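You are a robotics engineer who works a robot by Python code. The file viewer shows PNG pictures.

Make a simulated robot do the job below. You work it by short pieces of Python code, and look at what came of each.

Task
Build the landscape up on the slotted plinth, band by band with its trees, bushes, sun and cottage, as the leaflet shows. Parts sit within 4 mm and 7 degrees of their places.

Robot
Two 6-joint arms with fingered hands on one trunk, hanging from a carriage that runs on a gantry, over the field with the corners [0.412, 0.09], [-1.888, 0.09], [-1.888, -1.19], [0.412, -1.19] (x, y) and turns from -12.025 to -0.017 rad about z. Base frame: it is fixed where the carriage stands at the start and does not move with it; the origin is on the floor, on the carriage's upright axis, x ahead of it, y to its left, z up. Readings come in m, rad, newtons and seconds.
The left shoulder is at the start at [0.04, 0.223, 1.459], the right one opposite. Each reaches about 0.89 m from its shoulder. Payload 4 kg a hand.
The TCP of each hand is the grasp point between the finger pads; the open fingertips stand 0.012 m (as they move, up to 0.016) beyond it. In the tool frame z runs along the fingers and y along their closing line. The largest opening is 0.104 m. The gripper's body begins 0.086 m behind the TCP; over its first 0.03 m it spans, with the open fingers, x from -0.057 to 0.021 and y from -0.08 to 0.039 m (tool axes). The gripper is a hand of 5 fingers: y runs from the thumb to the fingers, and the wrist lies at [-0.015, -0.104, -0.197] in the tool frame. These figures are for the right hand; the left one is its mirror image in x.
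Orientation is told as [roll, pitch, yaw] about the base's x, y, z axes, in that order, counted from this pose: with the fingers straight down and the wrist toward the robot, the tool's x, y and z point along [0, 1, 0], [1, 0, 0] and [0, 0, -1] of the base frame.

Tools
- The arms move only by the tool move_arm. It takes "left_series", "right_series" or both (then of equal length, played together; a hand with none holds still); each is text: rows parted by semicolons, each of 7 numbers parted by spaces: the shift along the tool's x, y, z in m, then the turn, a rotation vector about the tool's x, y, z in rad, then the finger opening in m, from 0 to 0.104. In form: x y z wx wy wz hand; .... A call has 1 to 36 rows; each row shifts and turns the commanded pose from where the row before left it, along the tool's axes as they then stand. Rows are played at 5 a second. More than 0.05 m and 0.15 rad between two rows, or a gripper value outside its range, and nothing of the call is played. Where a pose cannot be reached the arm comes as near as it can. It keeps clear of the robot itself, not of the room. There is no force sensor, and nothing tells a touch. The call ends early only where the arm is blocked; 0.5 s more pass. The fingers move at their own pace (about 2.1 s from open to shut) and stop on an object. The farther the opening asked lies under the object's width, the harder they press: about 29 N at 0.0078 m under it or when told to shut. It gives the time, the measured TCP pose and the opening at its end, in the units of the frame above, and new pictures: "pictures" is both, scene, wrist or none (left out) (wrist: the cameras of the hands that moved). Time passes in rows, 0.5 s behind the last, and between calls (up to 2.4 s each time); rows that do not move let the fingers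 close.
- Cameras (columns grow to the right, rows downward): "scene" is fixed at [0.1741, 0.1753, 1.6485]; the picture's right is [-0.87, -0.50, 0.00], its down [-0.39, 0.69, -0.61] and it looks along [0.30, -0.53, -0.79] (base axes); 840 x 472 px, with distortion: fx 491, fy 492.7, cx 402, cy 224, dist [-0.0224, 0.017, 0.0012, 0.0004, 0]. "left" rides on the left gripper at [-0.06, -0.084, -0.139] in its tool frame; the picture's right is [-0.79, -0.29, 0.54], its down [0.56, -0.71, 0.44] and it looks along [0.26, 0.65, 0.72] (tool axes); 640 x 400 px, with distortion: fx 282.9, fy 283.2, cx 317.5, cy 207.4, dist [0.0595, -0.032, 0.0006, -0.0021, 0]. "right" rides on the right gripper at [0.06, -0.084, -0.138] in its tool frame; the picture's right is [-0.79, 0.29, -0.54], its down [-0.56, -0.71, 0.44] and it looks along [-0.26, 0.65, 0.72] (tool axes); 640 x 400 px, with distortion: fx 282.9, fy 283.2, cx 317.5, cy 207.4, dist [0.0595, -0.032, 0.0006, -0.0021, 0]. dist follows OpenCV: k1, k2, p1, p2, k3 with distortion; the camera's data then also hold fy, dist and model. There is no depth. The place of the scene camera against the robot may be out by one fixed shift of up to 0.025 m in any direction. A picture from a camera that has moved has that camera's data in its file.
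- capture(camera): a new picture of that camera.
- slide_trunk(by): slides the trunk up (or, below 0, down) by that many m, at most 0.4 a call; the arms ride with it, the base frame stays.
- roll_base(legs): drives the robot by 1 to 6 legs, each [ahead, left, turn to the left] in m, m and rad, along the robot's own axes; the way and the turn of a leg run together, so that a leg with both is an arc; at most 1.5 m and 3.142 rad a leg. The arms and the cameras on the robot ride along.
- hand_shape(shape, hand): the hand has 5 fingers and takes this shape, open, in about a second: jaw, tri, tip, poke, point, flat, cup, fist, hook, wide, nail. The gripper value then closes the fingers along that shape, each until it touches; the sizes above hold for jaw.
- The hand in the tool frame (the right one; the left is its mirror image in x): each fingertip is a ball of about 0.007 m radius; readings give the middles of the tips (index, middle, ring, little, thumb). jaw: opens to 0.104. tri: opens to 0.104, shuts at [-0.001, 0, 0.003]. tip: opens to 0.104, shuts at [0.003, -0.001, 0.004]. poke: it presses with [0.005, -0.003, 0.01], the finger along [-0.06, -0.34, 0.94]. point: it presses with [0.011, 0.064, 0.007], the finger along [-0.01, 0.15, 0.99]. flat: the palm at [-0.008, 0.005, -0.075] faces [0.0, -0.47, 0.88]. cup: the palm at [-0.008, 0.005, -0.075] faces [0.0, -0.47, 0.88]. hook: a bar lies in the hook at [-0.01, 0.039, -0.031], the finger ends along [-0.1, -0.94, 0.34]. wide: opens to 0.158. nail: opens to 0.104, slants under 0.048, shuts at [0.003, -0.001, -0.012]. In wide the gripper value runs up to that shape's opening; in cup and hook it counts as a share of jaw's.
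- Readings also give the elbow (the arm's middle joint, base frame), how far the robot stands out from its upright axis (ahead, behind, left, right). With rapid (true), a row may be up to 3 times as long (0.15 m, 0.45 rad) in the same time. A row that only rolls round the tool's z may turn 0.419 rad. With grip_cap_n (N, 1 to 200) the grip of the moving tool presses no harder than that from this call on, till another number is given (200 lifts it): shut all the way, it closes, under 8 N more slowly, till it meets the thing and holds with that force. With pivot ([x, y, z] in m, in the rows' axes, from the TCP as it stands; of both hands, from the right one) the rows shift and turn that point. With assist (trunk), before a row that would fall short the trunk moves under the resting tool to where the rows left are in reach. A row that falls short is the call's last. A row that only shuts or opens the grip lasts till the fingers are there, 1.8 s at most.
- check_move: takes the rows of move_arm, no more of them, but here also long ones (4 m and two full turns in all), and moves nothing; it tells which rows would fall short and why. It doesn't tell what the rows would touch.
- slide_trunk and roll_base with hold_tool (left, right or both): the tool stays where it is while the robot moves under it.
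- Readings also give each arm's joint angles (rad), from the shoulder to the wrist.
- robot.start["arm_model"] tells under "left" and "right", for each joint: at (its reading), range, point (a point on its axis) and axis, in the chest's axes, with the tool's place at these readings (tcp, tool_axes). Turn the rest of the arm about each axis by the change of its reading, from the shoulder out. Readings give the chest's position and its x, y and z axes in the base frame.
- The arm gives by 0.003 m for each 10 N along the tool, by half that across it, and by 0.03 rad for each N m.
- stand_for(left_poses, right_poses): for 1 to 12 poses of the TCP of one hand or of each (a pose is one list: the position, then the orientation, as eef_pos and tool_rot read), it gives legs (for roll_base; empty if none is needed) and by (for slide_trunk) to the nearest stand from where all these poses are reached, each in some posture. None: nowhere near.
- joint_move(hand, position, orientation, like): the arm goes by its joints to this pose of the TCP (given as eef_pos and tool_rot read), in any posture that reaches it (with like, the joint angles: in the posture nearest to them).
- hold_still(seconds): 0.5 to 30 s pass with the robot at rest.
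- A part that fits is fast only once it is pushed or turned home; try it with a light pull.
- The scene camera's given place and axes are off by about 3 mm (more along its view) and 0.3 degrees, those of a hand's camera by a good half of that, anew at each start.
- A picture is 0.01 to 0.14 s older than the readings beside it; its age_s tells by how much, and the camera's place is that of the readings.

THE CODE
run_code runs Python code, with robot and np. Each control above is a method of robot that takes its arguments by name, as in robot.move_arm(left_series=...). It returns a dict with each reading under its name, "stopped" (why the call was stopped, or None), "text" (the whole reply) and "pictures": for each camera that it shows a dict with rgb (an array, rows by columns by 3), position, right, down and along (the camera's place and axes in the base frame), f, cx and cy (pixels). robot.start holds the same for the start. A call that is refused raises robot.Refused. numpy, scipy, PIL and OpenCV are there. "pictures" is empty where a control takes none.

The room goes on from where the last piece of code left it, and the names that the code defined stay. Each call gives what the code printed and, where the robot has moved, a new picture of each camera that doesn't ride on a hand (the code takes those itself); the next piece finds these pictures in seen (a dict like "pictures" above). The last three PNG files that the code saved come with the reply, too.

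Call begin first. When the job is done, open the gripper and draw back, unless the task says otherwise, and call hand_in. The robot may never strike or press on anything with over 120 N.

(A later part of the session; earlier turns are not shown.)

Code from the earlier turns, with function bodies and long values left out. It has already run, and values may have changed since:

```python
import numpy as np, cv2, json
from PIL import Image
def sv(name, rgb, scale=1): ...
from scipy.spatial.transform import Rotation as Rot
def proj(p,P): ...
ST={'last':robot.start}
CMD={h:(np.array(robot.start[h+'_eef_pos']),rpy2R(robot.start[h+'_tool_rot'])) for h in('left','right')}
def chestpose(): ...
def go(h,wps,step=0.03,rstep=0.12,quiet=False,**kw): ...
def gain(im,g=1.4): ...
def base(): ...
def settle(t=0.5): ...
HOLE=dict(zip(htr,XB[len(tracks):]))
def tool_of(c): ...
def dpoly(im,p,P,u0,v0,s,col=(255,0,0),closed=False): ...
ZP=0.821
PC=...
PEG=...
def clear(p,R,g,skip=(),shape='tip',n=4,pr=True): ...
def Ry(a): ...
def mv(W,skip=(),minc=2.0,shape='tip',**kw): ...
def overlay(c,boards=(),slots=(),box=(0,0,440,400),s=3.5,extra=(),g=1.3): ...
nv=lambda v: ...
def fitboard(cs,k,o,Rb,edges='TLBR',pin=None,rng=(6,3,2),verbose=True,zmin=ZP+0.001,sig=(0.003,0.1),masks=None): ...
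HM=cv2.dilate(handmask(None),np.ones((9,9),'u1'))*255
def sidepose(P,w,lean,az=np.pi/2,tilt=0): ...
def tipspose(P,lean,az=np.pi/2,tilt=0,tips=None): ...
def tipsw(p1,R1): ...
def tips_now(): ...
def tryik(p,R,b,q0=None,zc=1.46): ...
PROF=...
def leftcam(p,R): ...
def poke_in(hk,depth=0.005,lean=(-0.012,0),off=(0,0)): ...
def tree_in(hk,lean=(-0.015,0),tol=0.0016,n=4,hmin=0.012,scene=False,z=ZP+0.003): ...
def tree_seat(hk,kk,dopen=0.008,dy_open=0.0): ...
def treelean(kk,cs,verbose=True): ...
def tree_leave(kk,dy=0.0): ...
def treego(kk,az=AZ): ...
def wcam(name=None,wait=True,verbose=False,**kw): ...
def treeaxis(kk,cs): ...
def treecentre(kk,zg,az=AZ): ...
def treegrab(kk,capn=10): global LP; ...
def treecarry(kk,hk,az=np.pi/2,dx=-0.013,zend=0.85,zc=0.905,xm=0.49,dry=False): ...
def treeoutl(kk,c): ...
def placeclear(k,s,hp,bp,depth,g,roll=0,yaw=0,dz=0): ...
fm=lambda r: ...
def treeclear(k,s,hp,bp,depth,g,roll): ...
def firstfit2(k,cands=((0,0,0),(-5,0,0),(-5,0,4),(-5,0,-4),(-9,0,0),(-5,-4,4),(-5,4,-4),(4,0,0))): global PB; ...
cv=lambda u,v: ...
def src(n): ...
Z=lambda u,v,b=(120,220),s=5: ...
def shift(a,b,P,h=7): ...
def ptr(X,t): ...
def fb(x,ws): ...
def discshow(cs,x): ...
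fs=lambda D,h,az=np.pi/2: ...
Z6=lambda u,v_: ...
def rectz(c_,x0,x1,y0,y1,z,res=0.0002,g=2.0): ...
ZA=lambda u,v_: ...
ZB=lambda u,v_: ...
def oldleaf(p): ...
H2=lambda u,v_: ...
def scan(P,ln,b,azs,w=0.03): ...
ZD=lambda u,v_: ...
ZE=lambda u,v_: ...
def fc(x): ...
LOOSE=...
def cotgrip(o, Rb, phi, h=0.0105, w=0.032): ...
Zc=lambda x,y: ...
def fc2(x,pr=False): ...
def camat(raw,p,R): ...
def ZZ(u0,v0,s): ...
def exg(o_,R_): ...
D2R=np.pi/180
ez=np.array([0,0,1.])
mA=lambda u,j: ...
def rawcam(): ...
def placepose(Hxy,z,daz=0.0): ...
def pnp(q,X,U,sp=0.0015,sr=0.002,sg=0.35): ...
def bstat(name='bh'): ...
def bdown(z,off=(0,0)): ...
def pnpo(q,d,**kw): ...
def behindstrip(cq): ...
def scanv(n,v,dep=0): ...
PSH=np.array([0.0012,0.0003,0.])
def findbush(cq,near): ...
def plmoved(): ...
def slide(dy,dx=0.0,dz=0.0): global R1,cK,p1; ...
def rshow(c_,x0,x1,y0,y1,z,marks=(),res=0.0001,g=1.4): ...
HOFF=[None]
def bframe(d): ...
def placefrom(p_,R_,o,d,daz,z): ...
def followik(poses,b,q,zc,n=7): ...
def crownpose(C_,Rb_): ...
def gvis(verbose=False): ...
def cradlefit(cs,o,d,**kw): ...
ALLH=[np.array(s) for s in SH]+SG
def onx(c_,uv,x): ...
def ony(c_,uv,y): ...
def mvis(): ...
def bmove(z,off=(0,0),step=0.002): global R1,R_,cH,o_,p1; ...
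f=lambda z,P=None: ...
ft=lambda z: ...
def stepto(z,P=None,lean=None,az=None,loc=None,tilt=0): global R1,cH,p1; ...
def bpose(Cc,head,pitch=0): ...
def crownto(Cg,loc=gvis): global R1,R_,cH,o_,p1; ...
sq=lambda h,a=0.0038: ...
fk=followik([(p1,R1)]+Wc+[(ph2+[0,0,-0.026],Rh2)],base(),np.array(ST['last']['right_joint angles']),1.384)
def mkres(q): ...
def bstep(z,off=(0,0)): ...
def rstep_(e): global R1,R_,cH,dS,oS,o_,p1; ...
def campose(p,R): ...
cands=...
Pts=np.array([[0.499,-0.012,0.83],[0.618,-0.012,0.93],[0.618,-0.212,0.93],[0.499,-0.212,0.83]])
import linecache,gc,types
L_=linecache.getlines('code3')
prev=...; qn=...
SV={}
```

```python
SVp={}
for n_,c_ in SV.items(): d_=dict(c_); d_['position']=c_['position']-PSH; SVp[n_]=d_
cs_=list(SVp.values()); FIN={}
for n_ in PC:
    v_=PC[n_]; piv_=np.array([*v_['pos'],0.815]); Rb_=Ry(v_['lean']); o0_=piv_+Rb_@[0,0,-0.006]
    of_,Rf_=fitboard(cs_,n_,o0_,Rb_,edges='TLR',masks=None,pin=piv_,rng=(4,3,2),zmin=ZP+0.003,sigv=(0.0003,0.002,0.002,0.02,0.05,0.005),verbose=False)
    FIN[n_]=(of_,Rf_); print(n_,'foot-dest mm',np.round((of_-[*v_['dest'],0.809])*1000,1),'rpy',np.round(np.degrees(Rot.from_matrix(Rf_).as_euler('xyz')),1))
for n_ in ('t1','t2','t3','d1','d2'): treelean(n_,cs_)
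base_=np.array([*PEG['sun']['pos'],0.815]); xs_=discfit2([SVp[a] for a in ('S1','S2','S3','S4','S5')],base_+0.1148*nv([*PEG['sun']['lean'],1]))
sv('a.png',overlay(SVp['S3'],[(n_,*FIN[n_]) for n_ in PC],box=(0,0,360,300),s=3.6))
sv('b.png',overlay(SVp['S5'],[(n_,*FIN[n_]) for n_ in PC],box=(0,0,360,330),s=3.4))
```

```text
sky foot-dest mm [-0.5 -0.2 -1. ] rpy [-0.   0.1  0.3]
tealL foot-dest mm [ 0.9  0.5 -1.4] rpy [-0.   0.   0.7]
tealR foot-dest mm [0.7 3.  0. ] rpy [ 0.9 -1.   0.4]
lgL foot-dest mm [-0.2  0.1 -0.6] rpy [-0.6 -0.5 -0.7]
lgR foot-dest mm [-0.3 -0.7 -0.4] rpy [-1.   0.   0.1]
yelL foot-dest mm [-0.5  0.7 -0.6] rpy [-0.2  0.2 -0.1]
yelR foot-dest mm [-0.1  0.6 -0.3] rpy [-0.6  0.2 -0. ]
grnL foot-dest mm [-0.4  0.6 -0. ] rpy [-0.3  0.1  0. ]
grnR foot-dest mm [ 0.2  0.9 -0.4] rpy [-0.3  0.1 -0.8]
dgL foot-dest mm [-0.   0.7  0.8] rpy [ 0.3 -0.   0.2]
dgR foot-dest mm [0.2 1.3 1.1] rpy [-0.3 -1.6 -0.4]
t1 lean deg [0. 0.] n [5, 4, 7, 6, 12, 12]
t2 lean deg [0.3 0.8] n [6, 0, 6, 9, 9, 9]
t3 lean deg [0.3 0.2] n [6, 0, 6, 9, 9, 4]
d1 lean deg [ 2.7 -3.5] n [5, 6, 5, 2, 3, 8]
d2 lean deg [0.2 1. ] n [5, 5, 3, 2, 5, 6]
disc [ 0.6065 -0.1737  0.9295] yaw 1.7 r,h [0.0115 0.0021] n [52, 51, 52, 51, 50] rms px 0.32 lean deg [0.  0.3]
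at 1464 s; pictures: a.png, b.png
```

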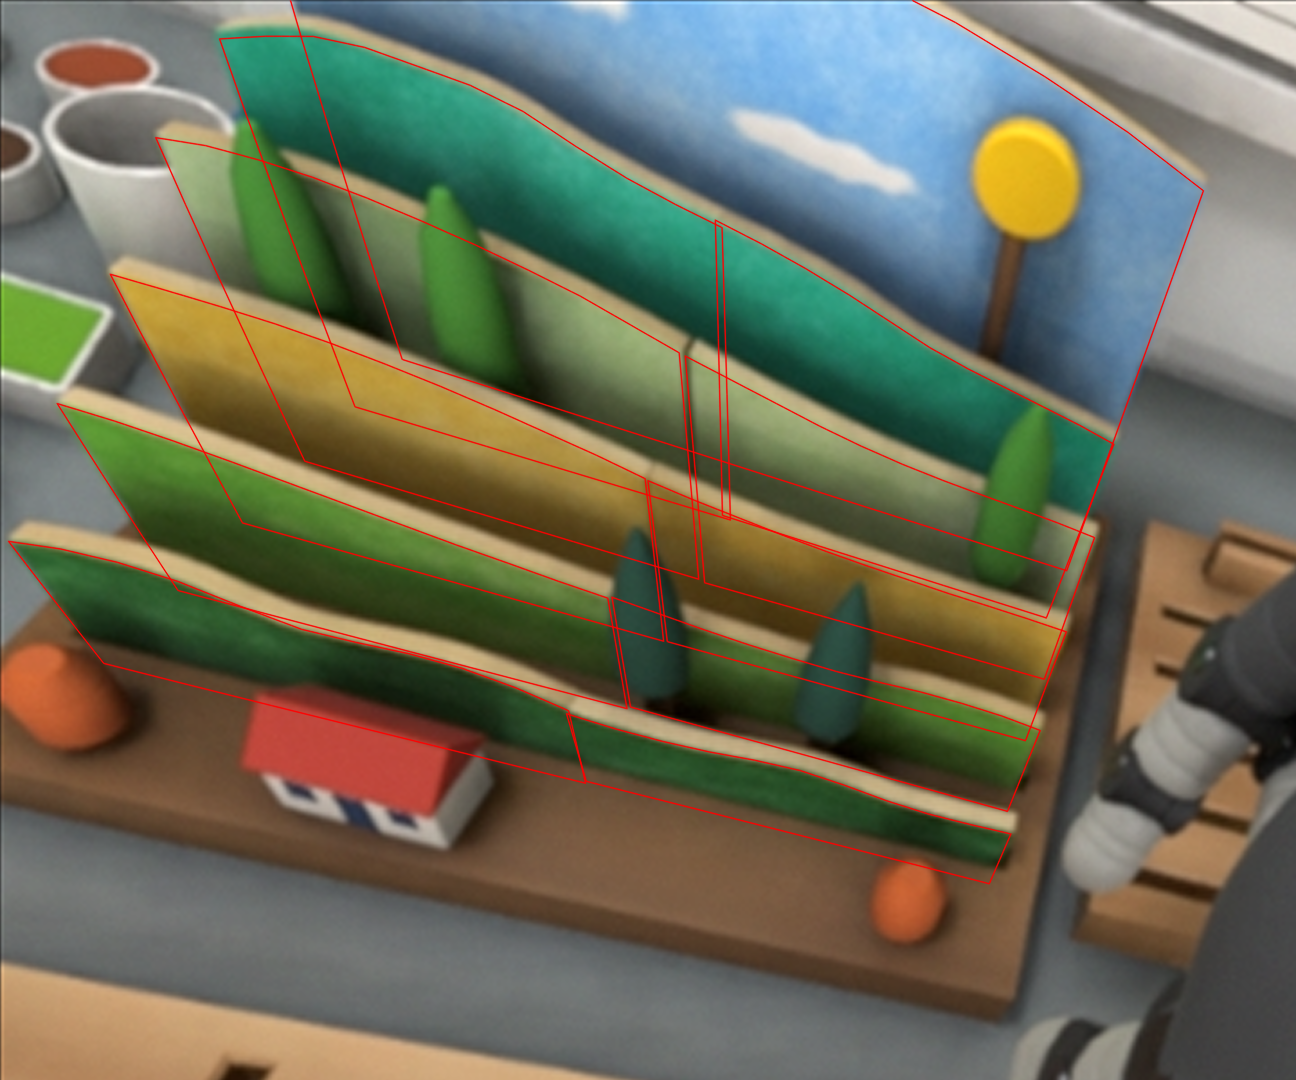

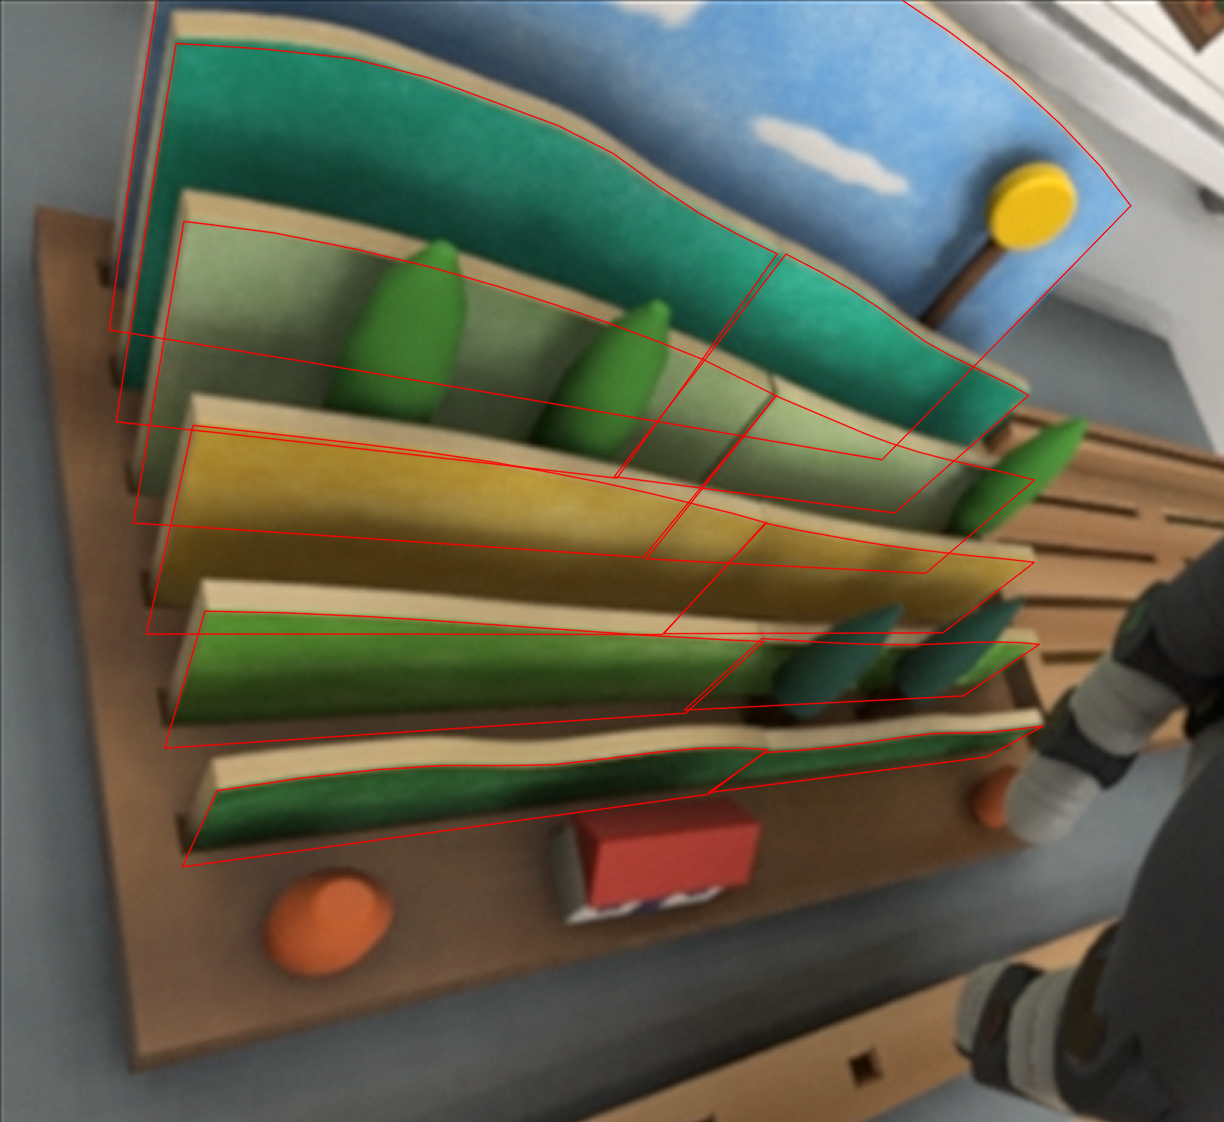

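```python
print(PROF)
def treeov(c_,n_,l,w=70,s=7,g=1.9):
    v_=PEG[n_]; piv_=np.array([*v_['pos'],0.815]); u=proj(c_,piv_+[0,0,0.04])[0]
    hs,rs=PROF[v_['kind']]; ex__=[np.array([piv_+[0,0,0.006],piv_+[0,0,0.075]])]
    im=overlay(c_,box=(int(u[0])-w//2,int(u[1])-w//2,w,w),s=s,extra=ex__,g=g)
    d_=nv([*l,1]); e_=nv(np.cross(d_,piv_+d_*0.04-c_['position']))
    for sg in (1,-1): dpoly(im,c_,np.array([piv_+d_*(h-0.811)+sg*e_*r for h,r in zip(hs,rs)]),int(u[0])-w//2,int(u[1])-w//2,s,(255,0,0))
    return im
sv('a.png',np.vstack([np.hstack([treeov(SVp[a],'d1',PEG['d1']['lean']) for a in r_]) for r_ in (('S1','S2','S3'),('S4','S5','S6'))]))
sv('b.png',np.vstack([np.hstack([treeov(SVp[a],'d2',PEG['d2']['lean']) for a in r_]) for r_ in (('S1','S2','S3'),('S4','S5','S6'))]))
```

```text
{'t': (array([0.805 , 0.847 , 0.849 , 0.857 , 0.865 , 0.878 , 0.887 , 0.893 , 0.899 , 0.906 , 0.9085]), array([0.003 , 0.003 , 0.0045, 0.0068, 0.0073, 0.0073, 0.0062, 0.0053, 0.004 , 0.002 , 0.0005])), 'd': (array([0.805, 0.834, 0.836, 0.84 , 0.846, 0.857, 0.863, 0.869, 0.875, 0.881, 0.886]), array([0.003 , 0.003 , 0.0055, 0.007 , 0.0072, 0.0064, 0.0058, 0.005 , 0.0037, 0.002 , 0.0005]))}
at 1464 s; pictures: a.png, b.png
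```

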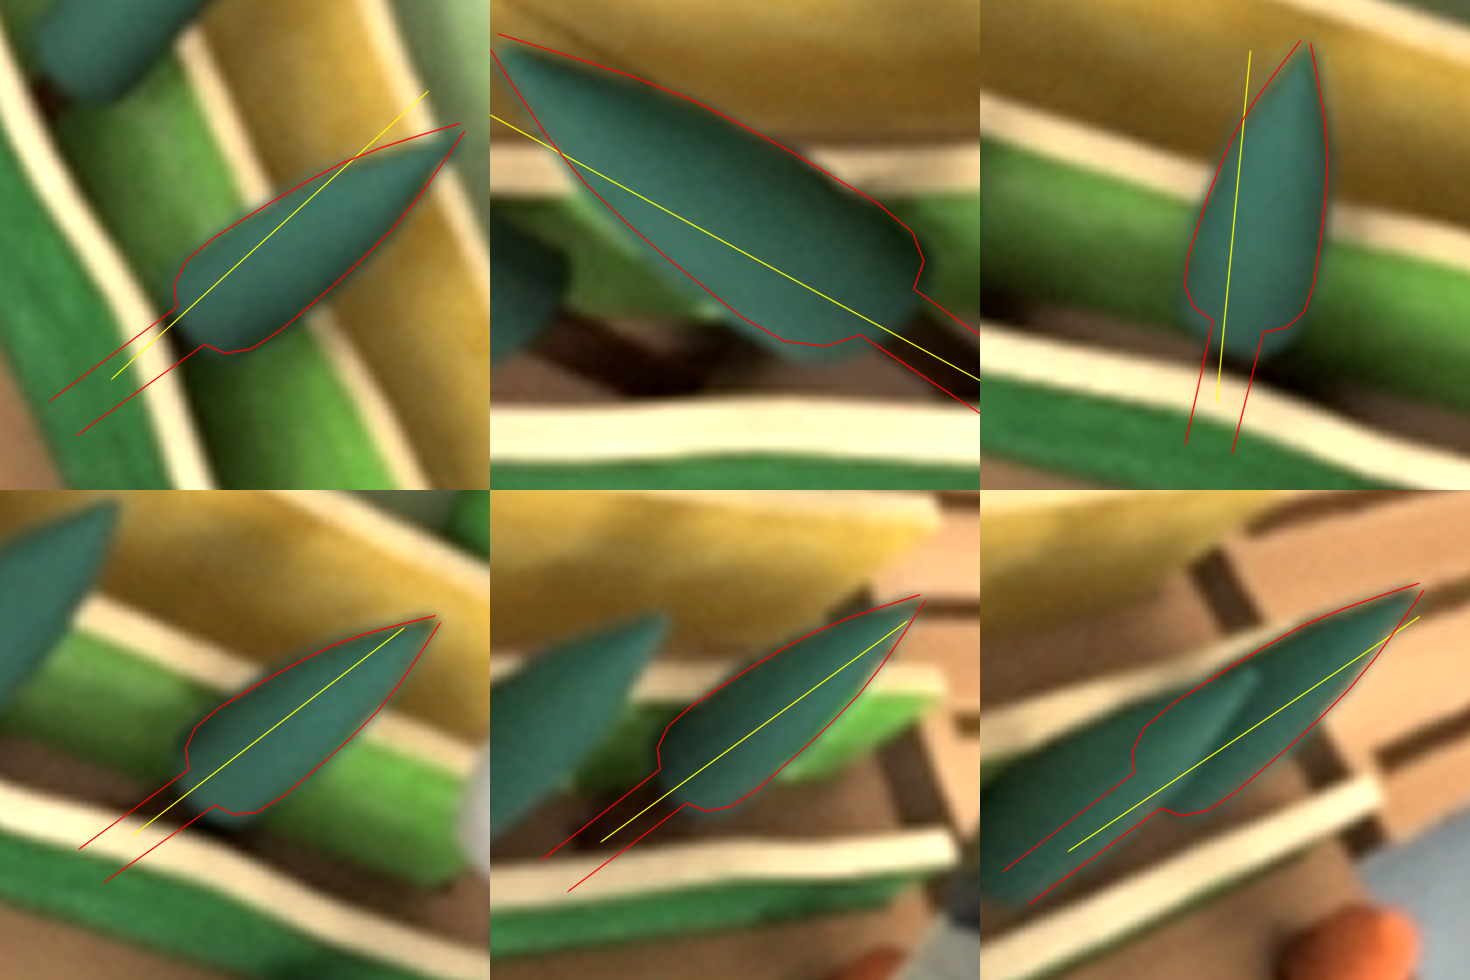

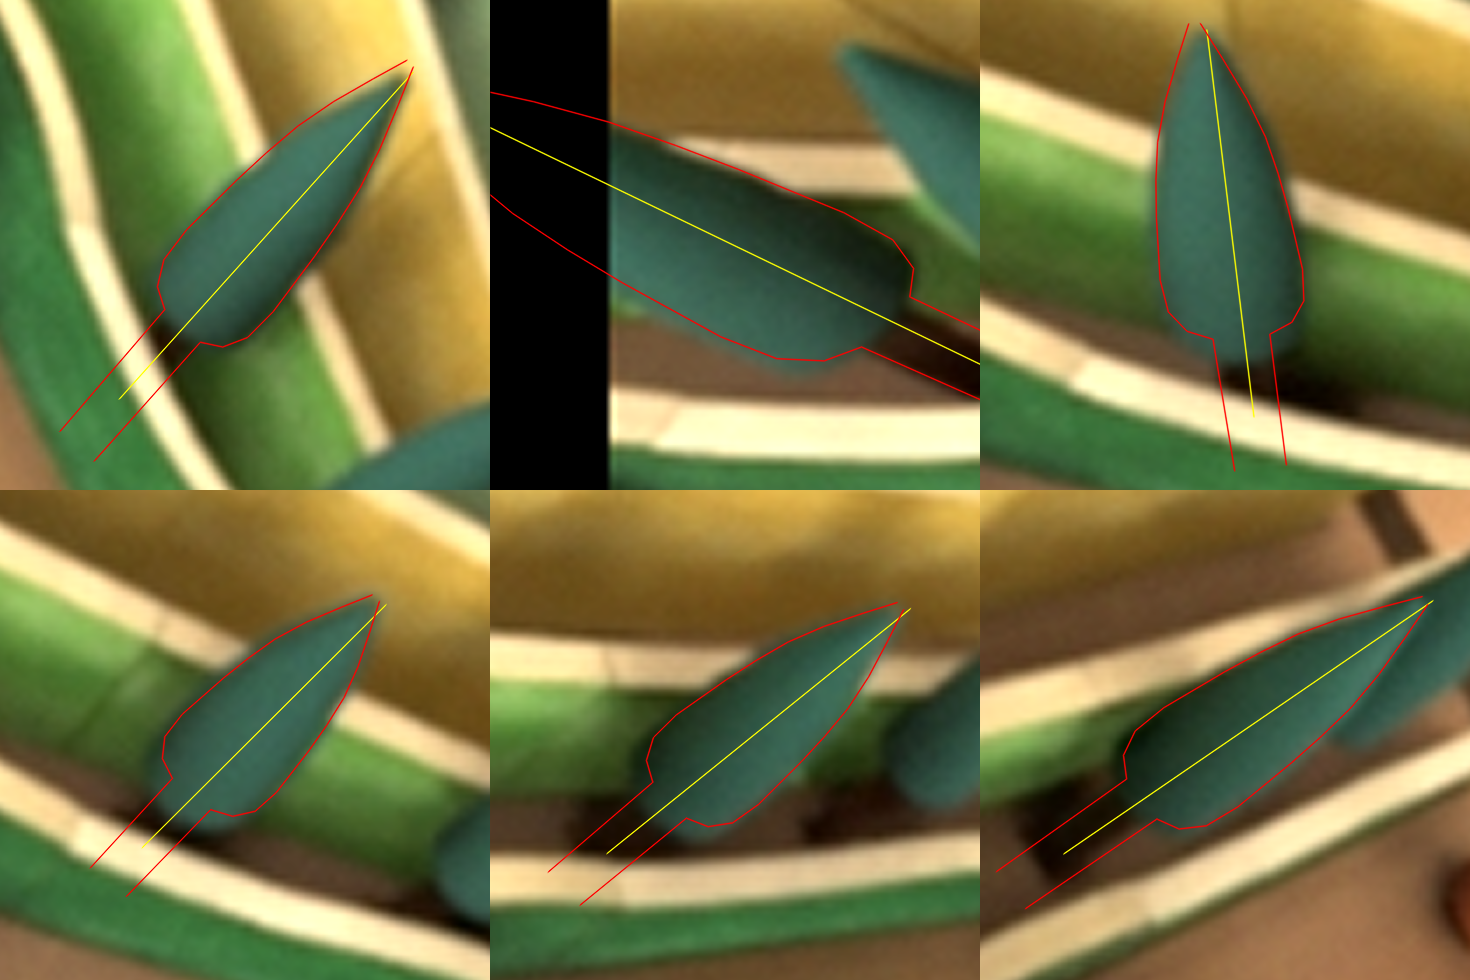

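```python
LOOSE['bush1']=(np.array([0.4779,-0.1918,ZP-0.0118]),ez.copy())
ld=PEG['d1']['lean'].copy(); pv=np.array([*PEG['d1']['pos'],0.815])+PSH; uL=nv([*ld,0]); print(ld,uL)
T=tips_now(); hs_=np.linalg.norm(T[0]-T[4])/2; print(T[[0,4]],hs_)
def thumbpose(Pt,az,ln):
    n_=np.array([np.cos(az),np.sin(az),0]); return tipspose(Pt+n_*hs_,ln,az=az,tips=T)
zt=0.877; Pax=pv+np.array([*ld,1])*(zt-0.815)
for az in (105,115,125):
    for ln in (25,35,45):
        a_=thumbpose(Pax+uL*0.0145,az*D2R,ln*D2R); b_=thumbpose(pv+[0,0,zt-0.815]+uL*0.010,az*D2R,ln*D2R)
        print(az,ln,clear(*a_,0.024,pr=False)[:3],clear(*b_,0.024,skip=['d1'],pr=False)[:1],tryik(*a_,base(),np.array([0.15,0.65,0,1.13,1.55,-1.1,-1.98]),zc=1.384))
```

```text
[ 0.0471 -0.0619] [ 0.6058 -0.7956  0.    ]
[[ 0.0073  0.0182  0.005 ]
 [-0.0003 -0.0199  0.0028]] 0.019456425673797333
105 25 [(2.2, 'd2', 'index0'), (3.3, 'd1', 'thumb0'), (17.4, 'grnR', 'thumb0')] [(-2.7, 'd2', 'index0')] (array([ 0.24,  0.64,  0.  ,  1.27,  1.43, -1.18, -1.78]), np.float64(0.0), 0.82)
105 35 [(2.8, 'd2', 'index0'), (3.3, 'd1', 'thumb0'), (17.4, 'grnR', 'thumb0')] [(-2.5, 'd2', 'index0')] (array([ 0.13,  0.68,  0.  ,  1.34,  1.57, -1.01, -1.95]), np.float64(0.0), 0.99)
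105 45 [(3.0, 'd2', 'index0'), (3.3, 'd1', 'thumb0'), (17.4, 'grnR', 'thumb0')] [(-2.4, 'd2', 'index0')] (array([ 0.05,  0.71,  0.  ,  1.35,  1.75, -0.88, -2.18]), np.float64(0.0), 0.82)
115 25 [(3.4, 'd1', 'thumb0'), (6.5, 'd2', 'index0'), (17.4, 'grnR', 'thumb0')] [(3.0, 'd2', 'index0')] (array([ 0.34,  0.63,  0.  ,  1.13,  1.45, -1.36, -1.97]), np.float64(0.0), 0.65)
115 35 [(3.4, 'd1', 'thumb0'), (6.6, 'd2', 'index0'), (17.4, 'grnR', 'thumb0')] [(3.2, 'd2', 'index0')] (array([ 0.23,  0.68,  0.  ,  1.19,  1.62, -1.22, -2.13]), np.float64(0.0), 0.79)
115 45 [(3.4, 'd1', 'thumb0'), (6.7, 'd2', 'index0'), (17.4, 'grnR', 'thumb0')] [(3.4, 'd2', 'index0')] (array([ 0.16,  0.7 ,  0.  ,  1.19,  1.8 , -1.11, -2.35]), np.float64(0.0), 0.65)
125 25 [(3.5, 'd1', 'thumb0'), (11.6, 'd2', 'index0'), (17.4, 'grnR', 'thumb0')] [(9.4, 'd2', 'index0')] (array([ 0.46,  0.6 ,  0.  ,  0.96,  1.41, -1.53, -2.17]), np.float64(0.0), 0.48)
125 35 [(3.5, 'd1', 'thumb0'), (11.8, 'd2', 'index0'), (17.4, 'grnR', 'thumb0')] [(9.6, 'd2', 'index0')] (array([ 0.37,  0.65,  0.  ,  1.01,  1.59, -1.43, -2.31]), np.float64(0.0), 0.58)
125 45 [(3.5, 'd1', 'thumb0'), (12.0, 'd2', 'index0'), (17.4, 'grnR', 'thumb0')] [(9.8, 'd2', 'index0')] (array([ 0.31,  0.68,  0.  ,  0.99,  1.77, -1.36, -2.51]), np.float64(0.0), 0.49)
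at 1464 s; pictures: none, as the robot has not moved
```

```python
AZt,LNt=125*D2R,35*D2R
mv([cands['S5'],cands['S4'],sidepose((0.445,-0.19,0.925),0.014,10*D2R,az=50*D2R),sidepose((0.465,-0.175,0.92),0.014,28*D2R,az=95*D2R),thumbpose(Pax+uL*0.018+[0,0,0.03],AZt,LNt)],step=0.025,quiet=True,minc=10)
HOFF[0]=np.array([0.0003,0.002,0]); cH,(p1,R1)=hvis(True); cH=loch(cH,ALLH); p1,R1=tool_of(cH); CMD['right']=(p1,R1); print(tipsw(p1,R1))
def shifted(c_): d_=dict(c_); d_['position']=c_['position']-PSH; return d_
Image.fromarray(gain(cH['rgb'],1.3)).resize((1280,800)).save('c.png')
sv('a.png',treeov(shifted(cH),'d1',ld,w=120,s=7))
```

```text
path clearance (15.7, 'd1', 'thumb0')
loch 3 res [ 0.   0.1  0.1 -0.1 -0.1  0. ] tool shift [-0.7  0.1  1. ]
loch 3 res [-0.   0.1  0.1 -0.1 -0.   0. ] tool shift [ 0.  -0.1  0.1]
[[ 0.5029 -0.1451  0.9064]
 [ 0.5253 -0.177   0.9064]]
at 1471 s; pictures: scene, c.png, a.png
```

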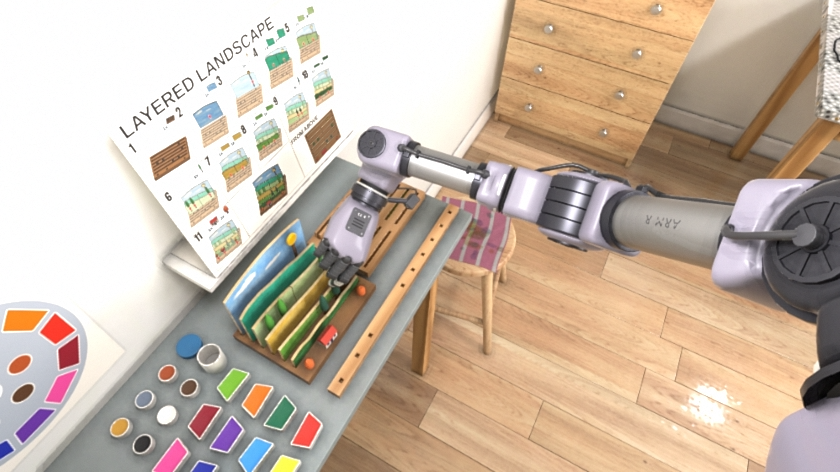

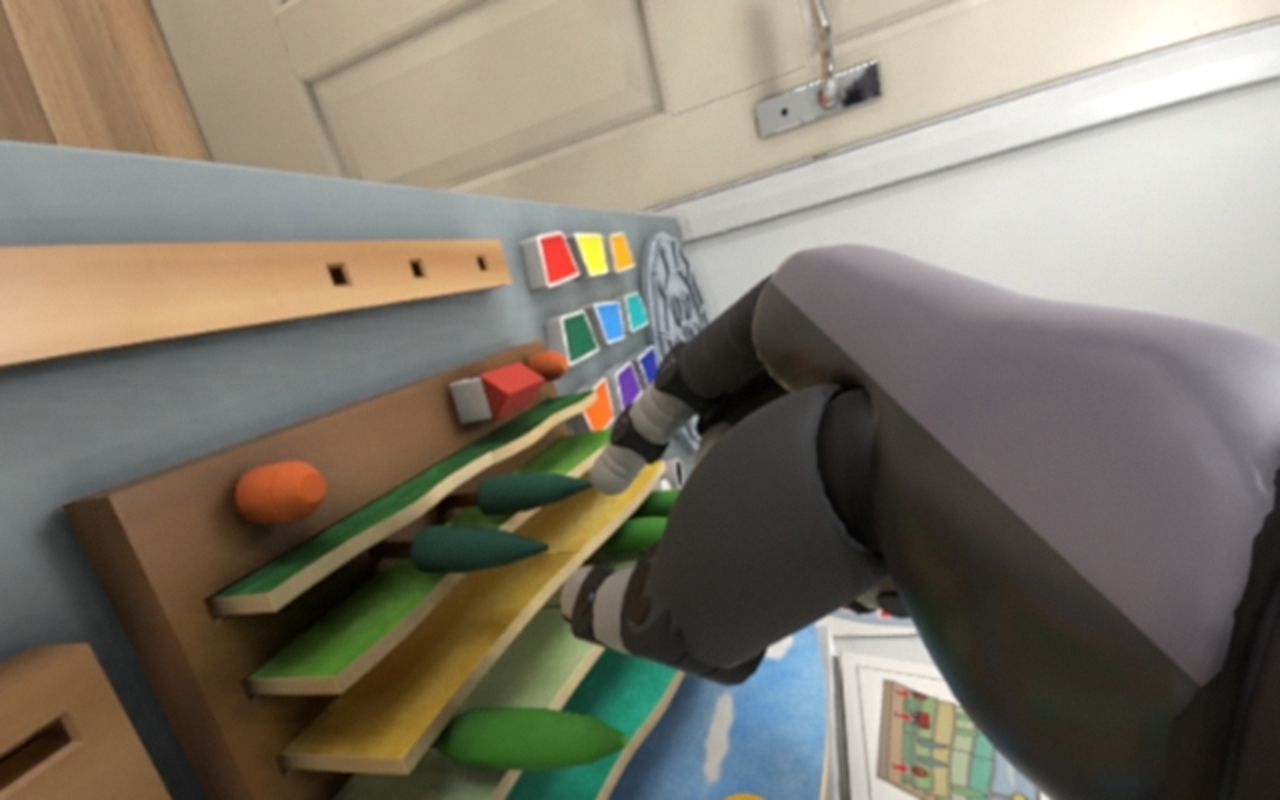

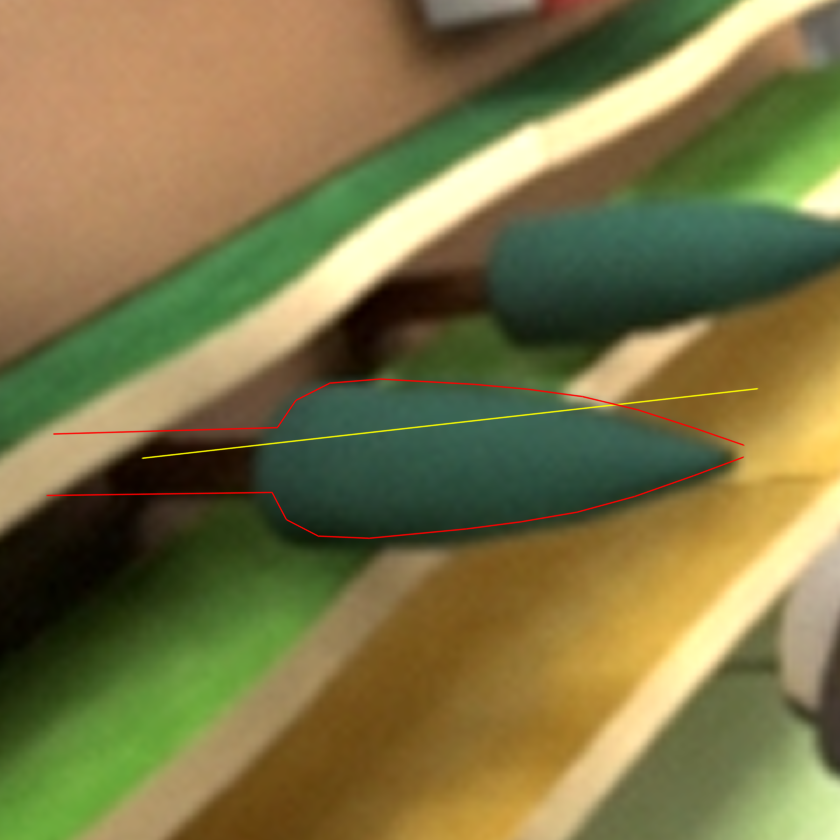

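```python
def thumbto(Pt,step=0.005):
    global cH,p1,R1
    CMD['right']=(p1,R1); e=np.array(Pt)-tipsw(p1,R1)[1]; go('right',[(p1+e,R1,None,3)],step=step,quiet=True); cH,(p1,R1)=hvis()
    th=tipsw(p1,R1)[1]; v0=th-(pv+[0,0,zt-0.815]); print('thumb',np.round(th,4),'along',round(v0@uL*1000,1),'side',round(v0@np.cross(ez,uL)*1000,1),'marks',cH['ny'],tips_now()[4])
print(clear(p1+[0,0,-0.03],R1,0.024,pr=False)[:3])
thumbto(Pax+uL*0.017+[0,0,0.012]); thumbto(Pax+uL*0.0165); 
l_=treelean('d1',[shifted(cH)])
sv('b.png',treeov(shifted(cH),'d1',ld,w=120,s=7))
```

```text
[(5.4, 'd1', 'thumb0'), (12.6, 'd2', 'index0'), (16.7, 'grnR', 'thumb0')]
thumb [ 0.5253 -0.1783  0.8902] along 22.4 side -0.6 marks 3 [-0.0003 -0.0199  0.0028]
thumb [ 0.5256 -0.1773  0.8773] along 21.8 side 0.2 marks 3 [-0.0003 -0.0199  0.0028]
d1 lean deg [0. 0.] n [0]
at 1474 s; pictures: scene, b.png
```

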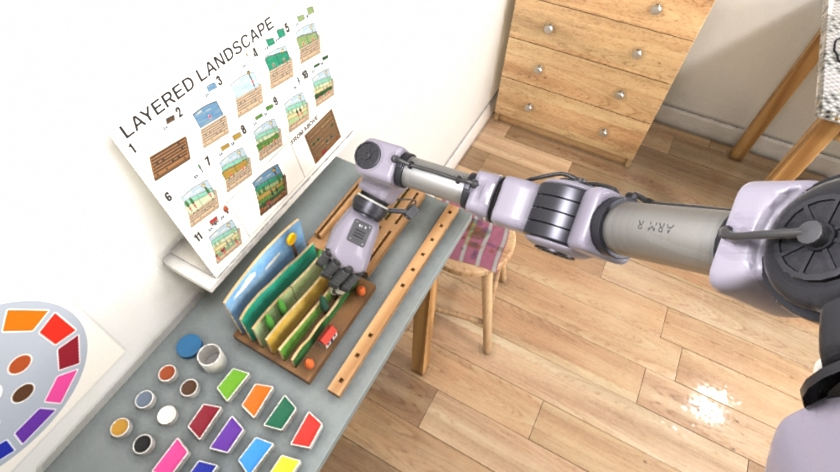

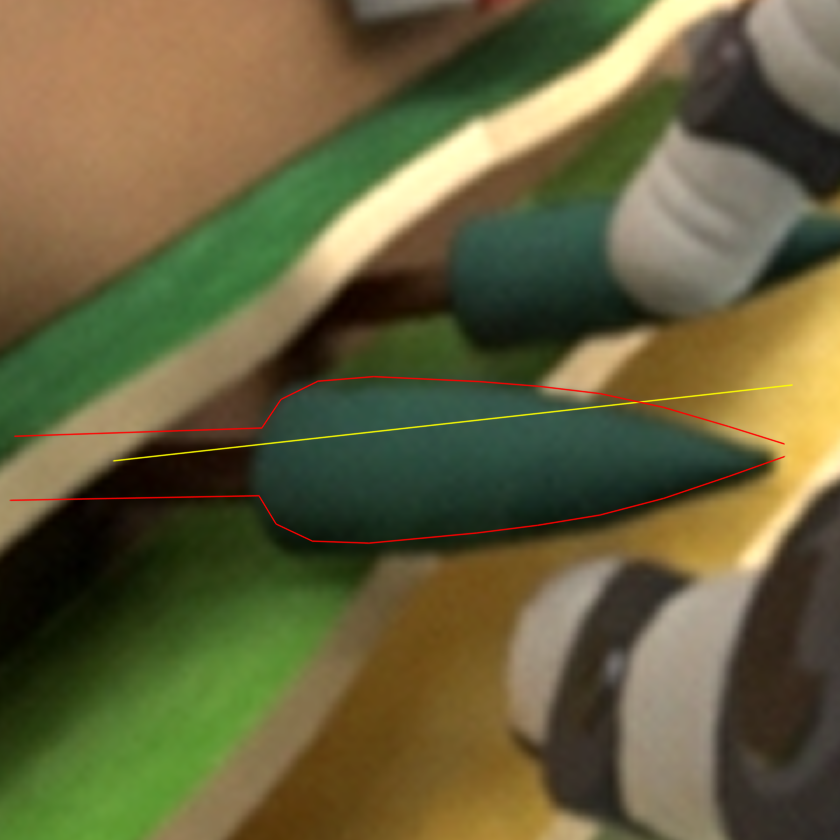

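```python
PEG['d1']['lean']=ld.copy(); P0t=pv+[0,0,zt-0.815]; ims=[]
for a_ in (0.016,0.014,0.012):
    thumbto(P0t+uL*a_,step=0.0015); ims.append(treeov(shifted(cH),'d1',ld,w=120,s=5)[150:480])
sv('a.png',np.vstack(ims))
```

```text
thumb [ 0.5222 -0.1732  0.8763] along 16.6 side -0.0 marks 3 [-0.0003 -0.0199  0.0028]
thumb [ 0.5209 -0.1712  0.8772] along 14.1 side 0.1 marks 3 [-0.0003 -0.0199  0.0028]
thumb [ 0.5187 -0.1695  0.8757] along 11.4 side -0.6 marks 3 [-0.0003 -0.0199  0.0028]
at 1479 s; pictures: scene, a.png
```

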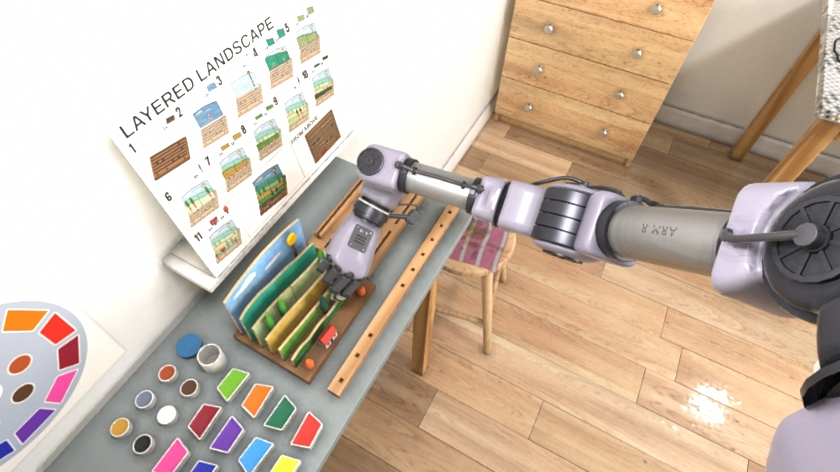

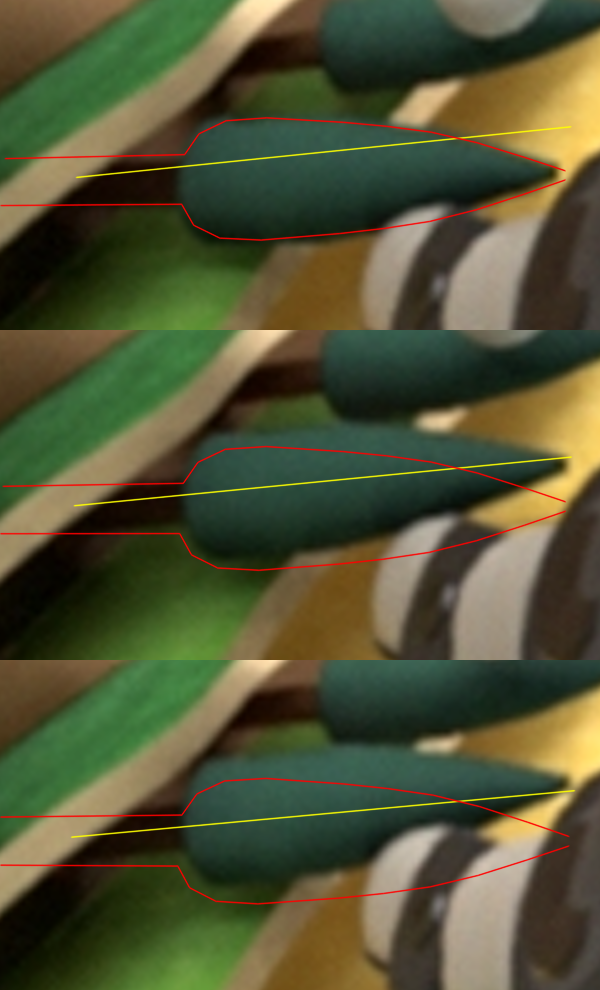

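```python
ims=[]; thumbto(P0t+uL*0.0145,step=0.001); thumbto(P0t+uL*0.018+[0,0,0.002],step=0.002); ims.append(treeov(shifted(cH),'d1',[0,0],w=120,s=6)[180:560])
PEG['d1']['lean']=np.zeros(2); CMD['right']=(p1,R1)
mv([(p1+[0,0,0.03],R1)],step=0.008,quiet=True); settle(1.0); cH,(p1,R1)=hvis(); CMD['right']=(p1,R1); ims.append(treeov(shifted(cH),'d1',[0,0],w=120,s=6)[180:560]); cT=cH
sv('b.png',np.vstack(ims))
```

```text
thumb [ 0.521  -0.1711  0.8774] along 14.1 side 0.3 marks 3 [-0.0003 -0.0199  0.0028]
thumb [ 0.524  -0.1746  0.8794] along 18.7 side 0.5 marks 3 [-0.0003 -0.0199  0.0028]
path clearance (8.9, 'd1', 'thumb0')
at 1485 s; pictures: scene, b.png
```

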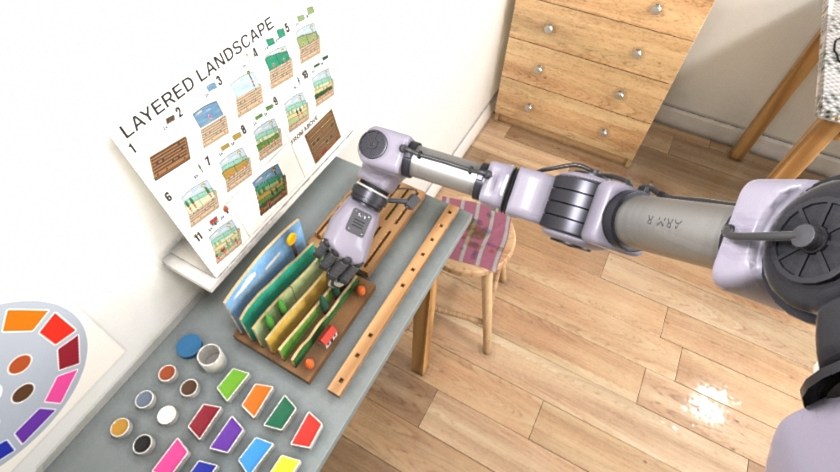

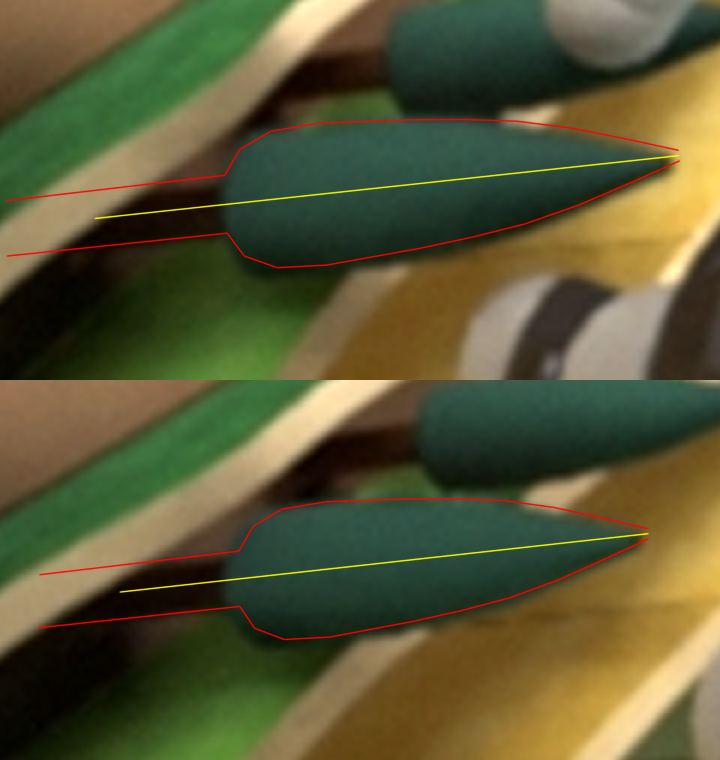

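```python
mv([sidepose((0.465,-0.175,0.925),0.014,28*D2R,az=95*D2R)],step=0.02,quiet=True,minc=8)
c2s={'F1':sidepose((0.435,-0.12,0.905),0.014,35*D2R,az=65*D2R),'S1':cands['S1'],'S3':cands['S3'],'S4':cands['S4']}; SV2={}
for n_,w_ in c2s.items():
    mv([w_],step=0.025,quiet=True,minc=15); q=rawcam(); q['position']=q['position']+[-0.0003,0.001,0]
    o=loch(q,ALLH,verbose=False); SV2[n_]=loch(o,ALLH,sp=0.002)
cs2=[shifted(c_) for c_ in SV2.values()]
for n_ in ('t1','t2','t3','d1','d2'): treelean(n_,cs2+[shifted(cT)])
allv=list(SV2.values())+[SV['S2'],SV['S5'],SV['S6'],cT]
BF={}
for n_,H_ in (('b1',HOLE['b1']+PSH),('b2',HOLE['b2'])):
    o0_=np.array([H_[0],H_[1],ZP-0.0118]); vs=[c_ for c_ in allv if 25<proj(c_,o0_+[0,0,0.022])[0][0]<600 and 25<proj(c_,o0_+[0,0,0.022])[0][1]<375 and not HM[int(proj(c_,o0_+[0,0,0.022])[0][1]),int(proj(c_,o0_+[0,0,0.022])[0][0])+12]]
    ob,db,ccb,edb=bushfit(vs,o0_,ez.copy(),sd=0.05,stem=False,verbose=False); BF[n_]=(ob,db,ccb,edb)
    print(n_,len(vs),'crown off mm',np.round((ob+db*0.0215-o0_-[0,0,0.0215])*1000,1),'lean',np.round(np.degrees(db[:2]),1))
sv('a.png',np.vstack([np.hstack([bushshow(c_,BF[n_][0],BF[n_][1],e_,w=60,s=6) for c_,e_ in list(zip(BF[n_][2],BF[n_][3]))[:4]]) for n_ in BF]))
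Image.fromarray(np.rot90(gain(SV2['F1']['rgb'],1.35))).resize((1000,1600),Image.LANCZOS).save('b.png')
```

```text
path clearance (19.1, 'd1', 'thumb0')
path clearance (52.8, 'd1', 'index0')
loch 3 res [ 0.1  0.1 -0.3 -0.2  0.2  0.1] tool shift [ 0.  0. -0.]
path clearance (53.8, 'bush1', 'index0')
loch 5 res [ 0.  -0.  -0.2 -0.1  0.2  0.2  0.1 -0.1 -0.1  0. ] tool shift [ 0.1 -0.  -0.1]
path clearance (55.3, 'bush1', 'index0')
loch 5 res [-0.2  0.   0.2 -0.   0.1 -0.1 -0.2  0.   0.   0. ] tool shift [ 0.  -0.1 -0. ]
path clearance (48.6, 'd1', 'index0')
loch 5 res [-0.2  0.1  0.3 -0.  -0.  -0.2 -0.1  0.   0.   0.1] tool shift [-0.  -0.   0.1]
t1 lean deg [0. 0.] n [1, 5, 7, 6, 5]
t2 lean deg [0.5 0.9] n [0, 6, 6, 9, 0]
t3 lean deg [0.4 0.4] n [2, 6, 6, 8, 0]
d1 lean deg [-0.1  0.6] n [0, 5, 4, 2, 1]
d2 lean deg [0.7 1.2] n [0, 5, 3, 4, 1]
b1 6 crown off mm [ 0.  -0.2 -0.5] lean [-3.   1.9]
b2 6 crown off mm [ 0.4  0.1 -0. ] lean [-0.6  1. ]
at 1495 s; pictures: scene, a.png, b.png
```

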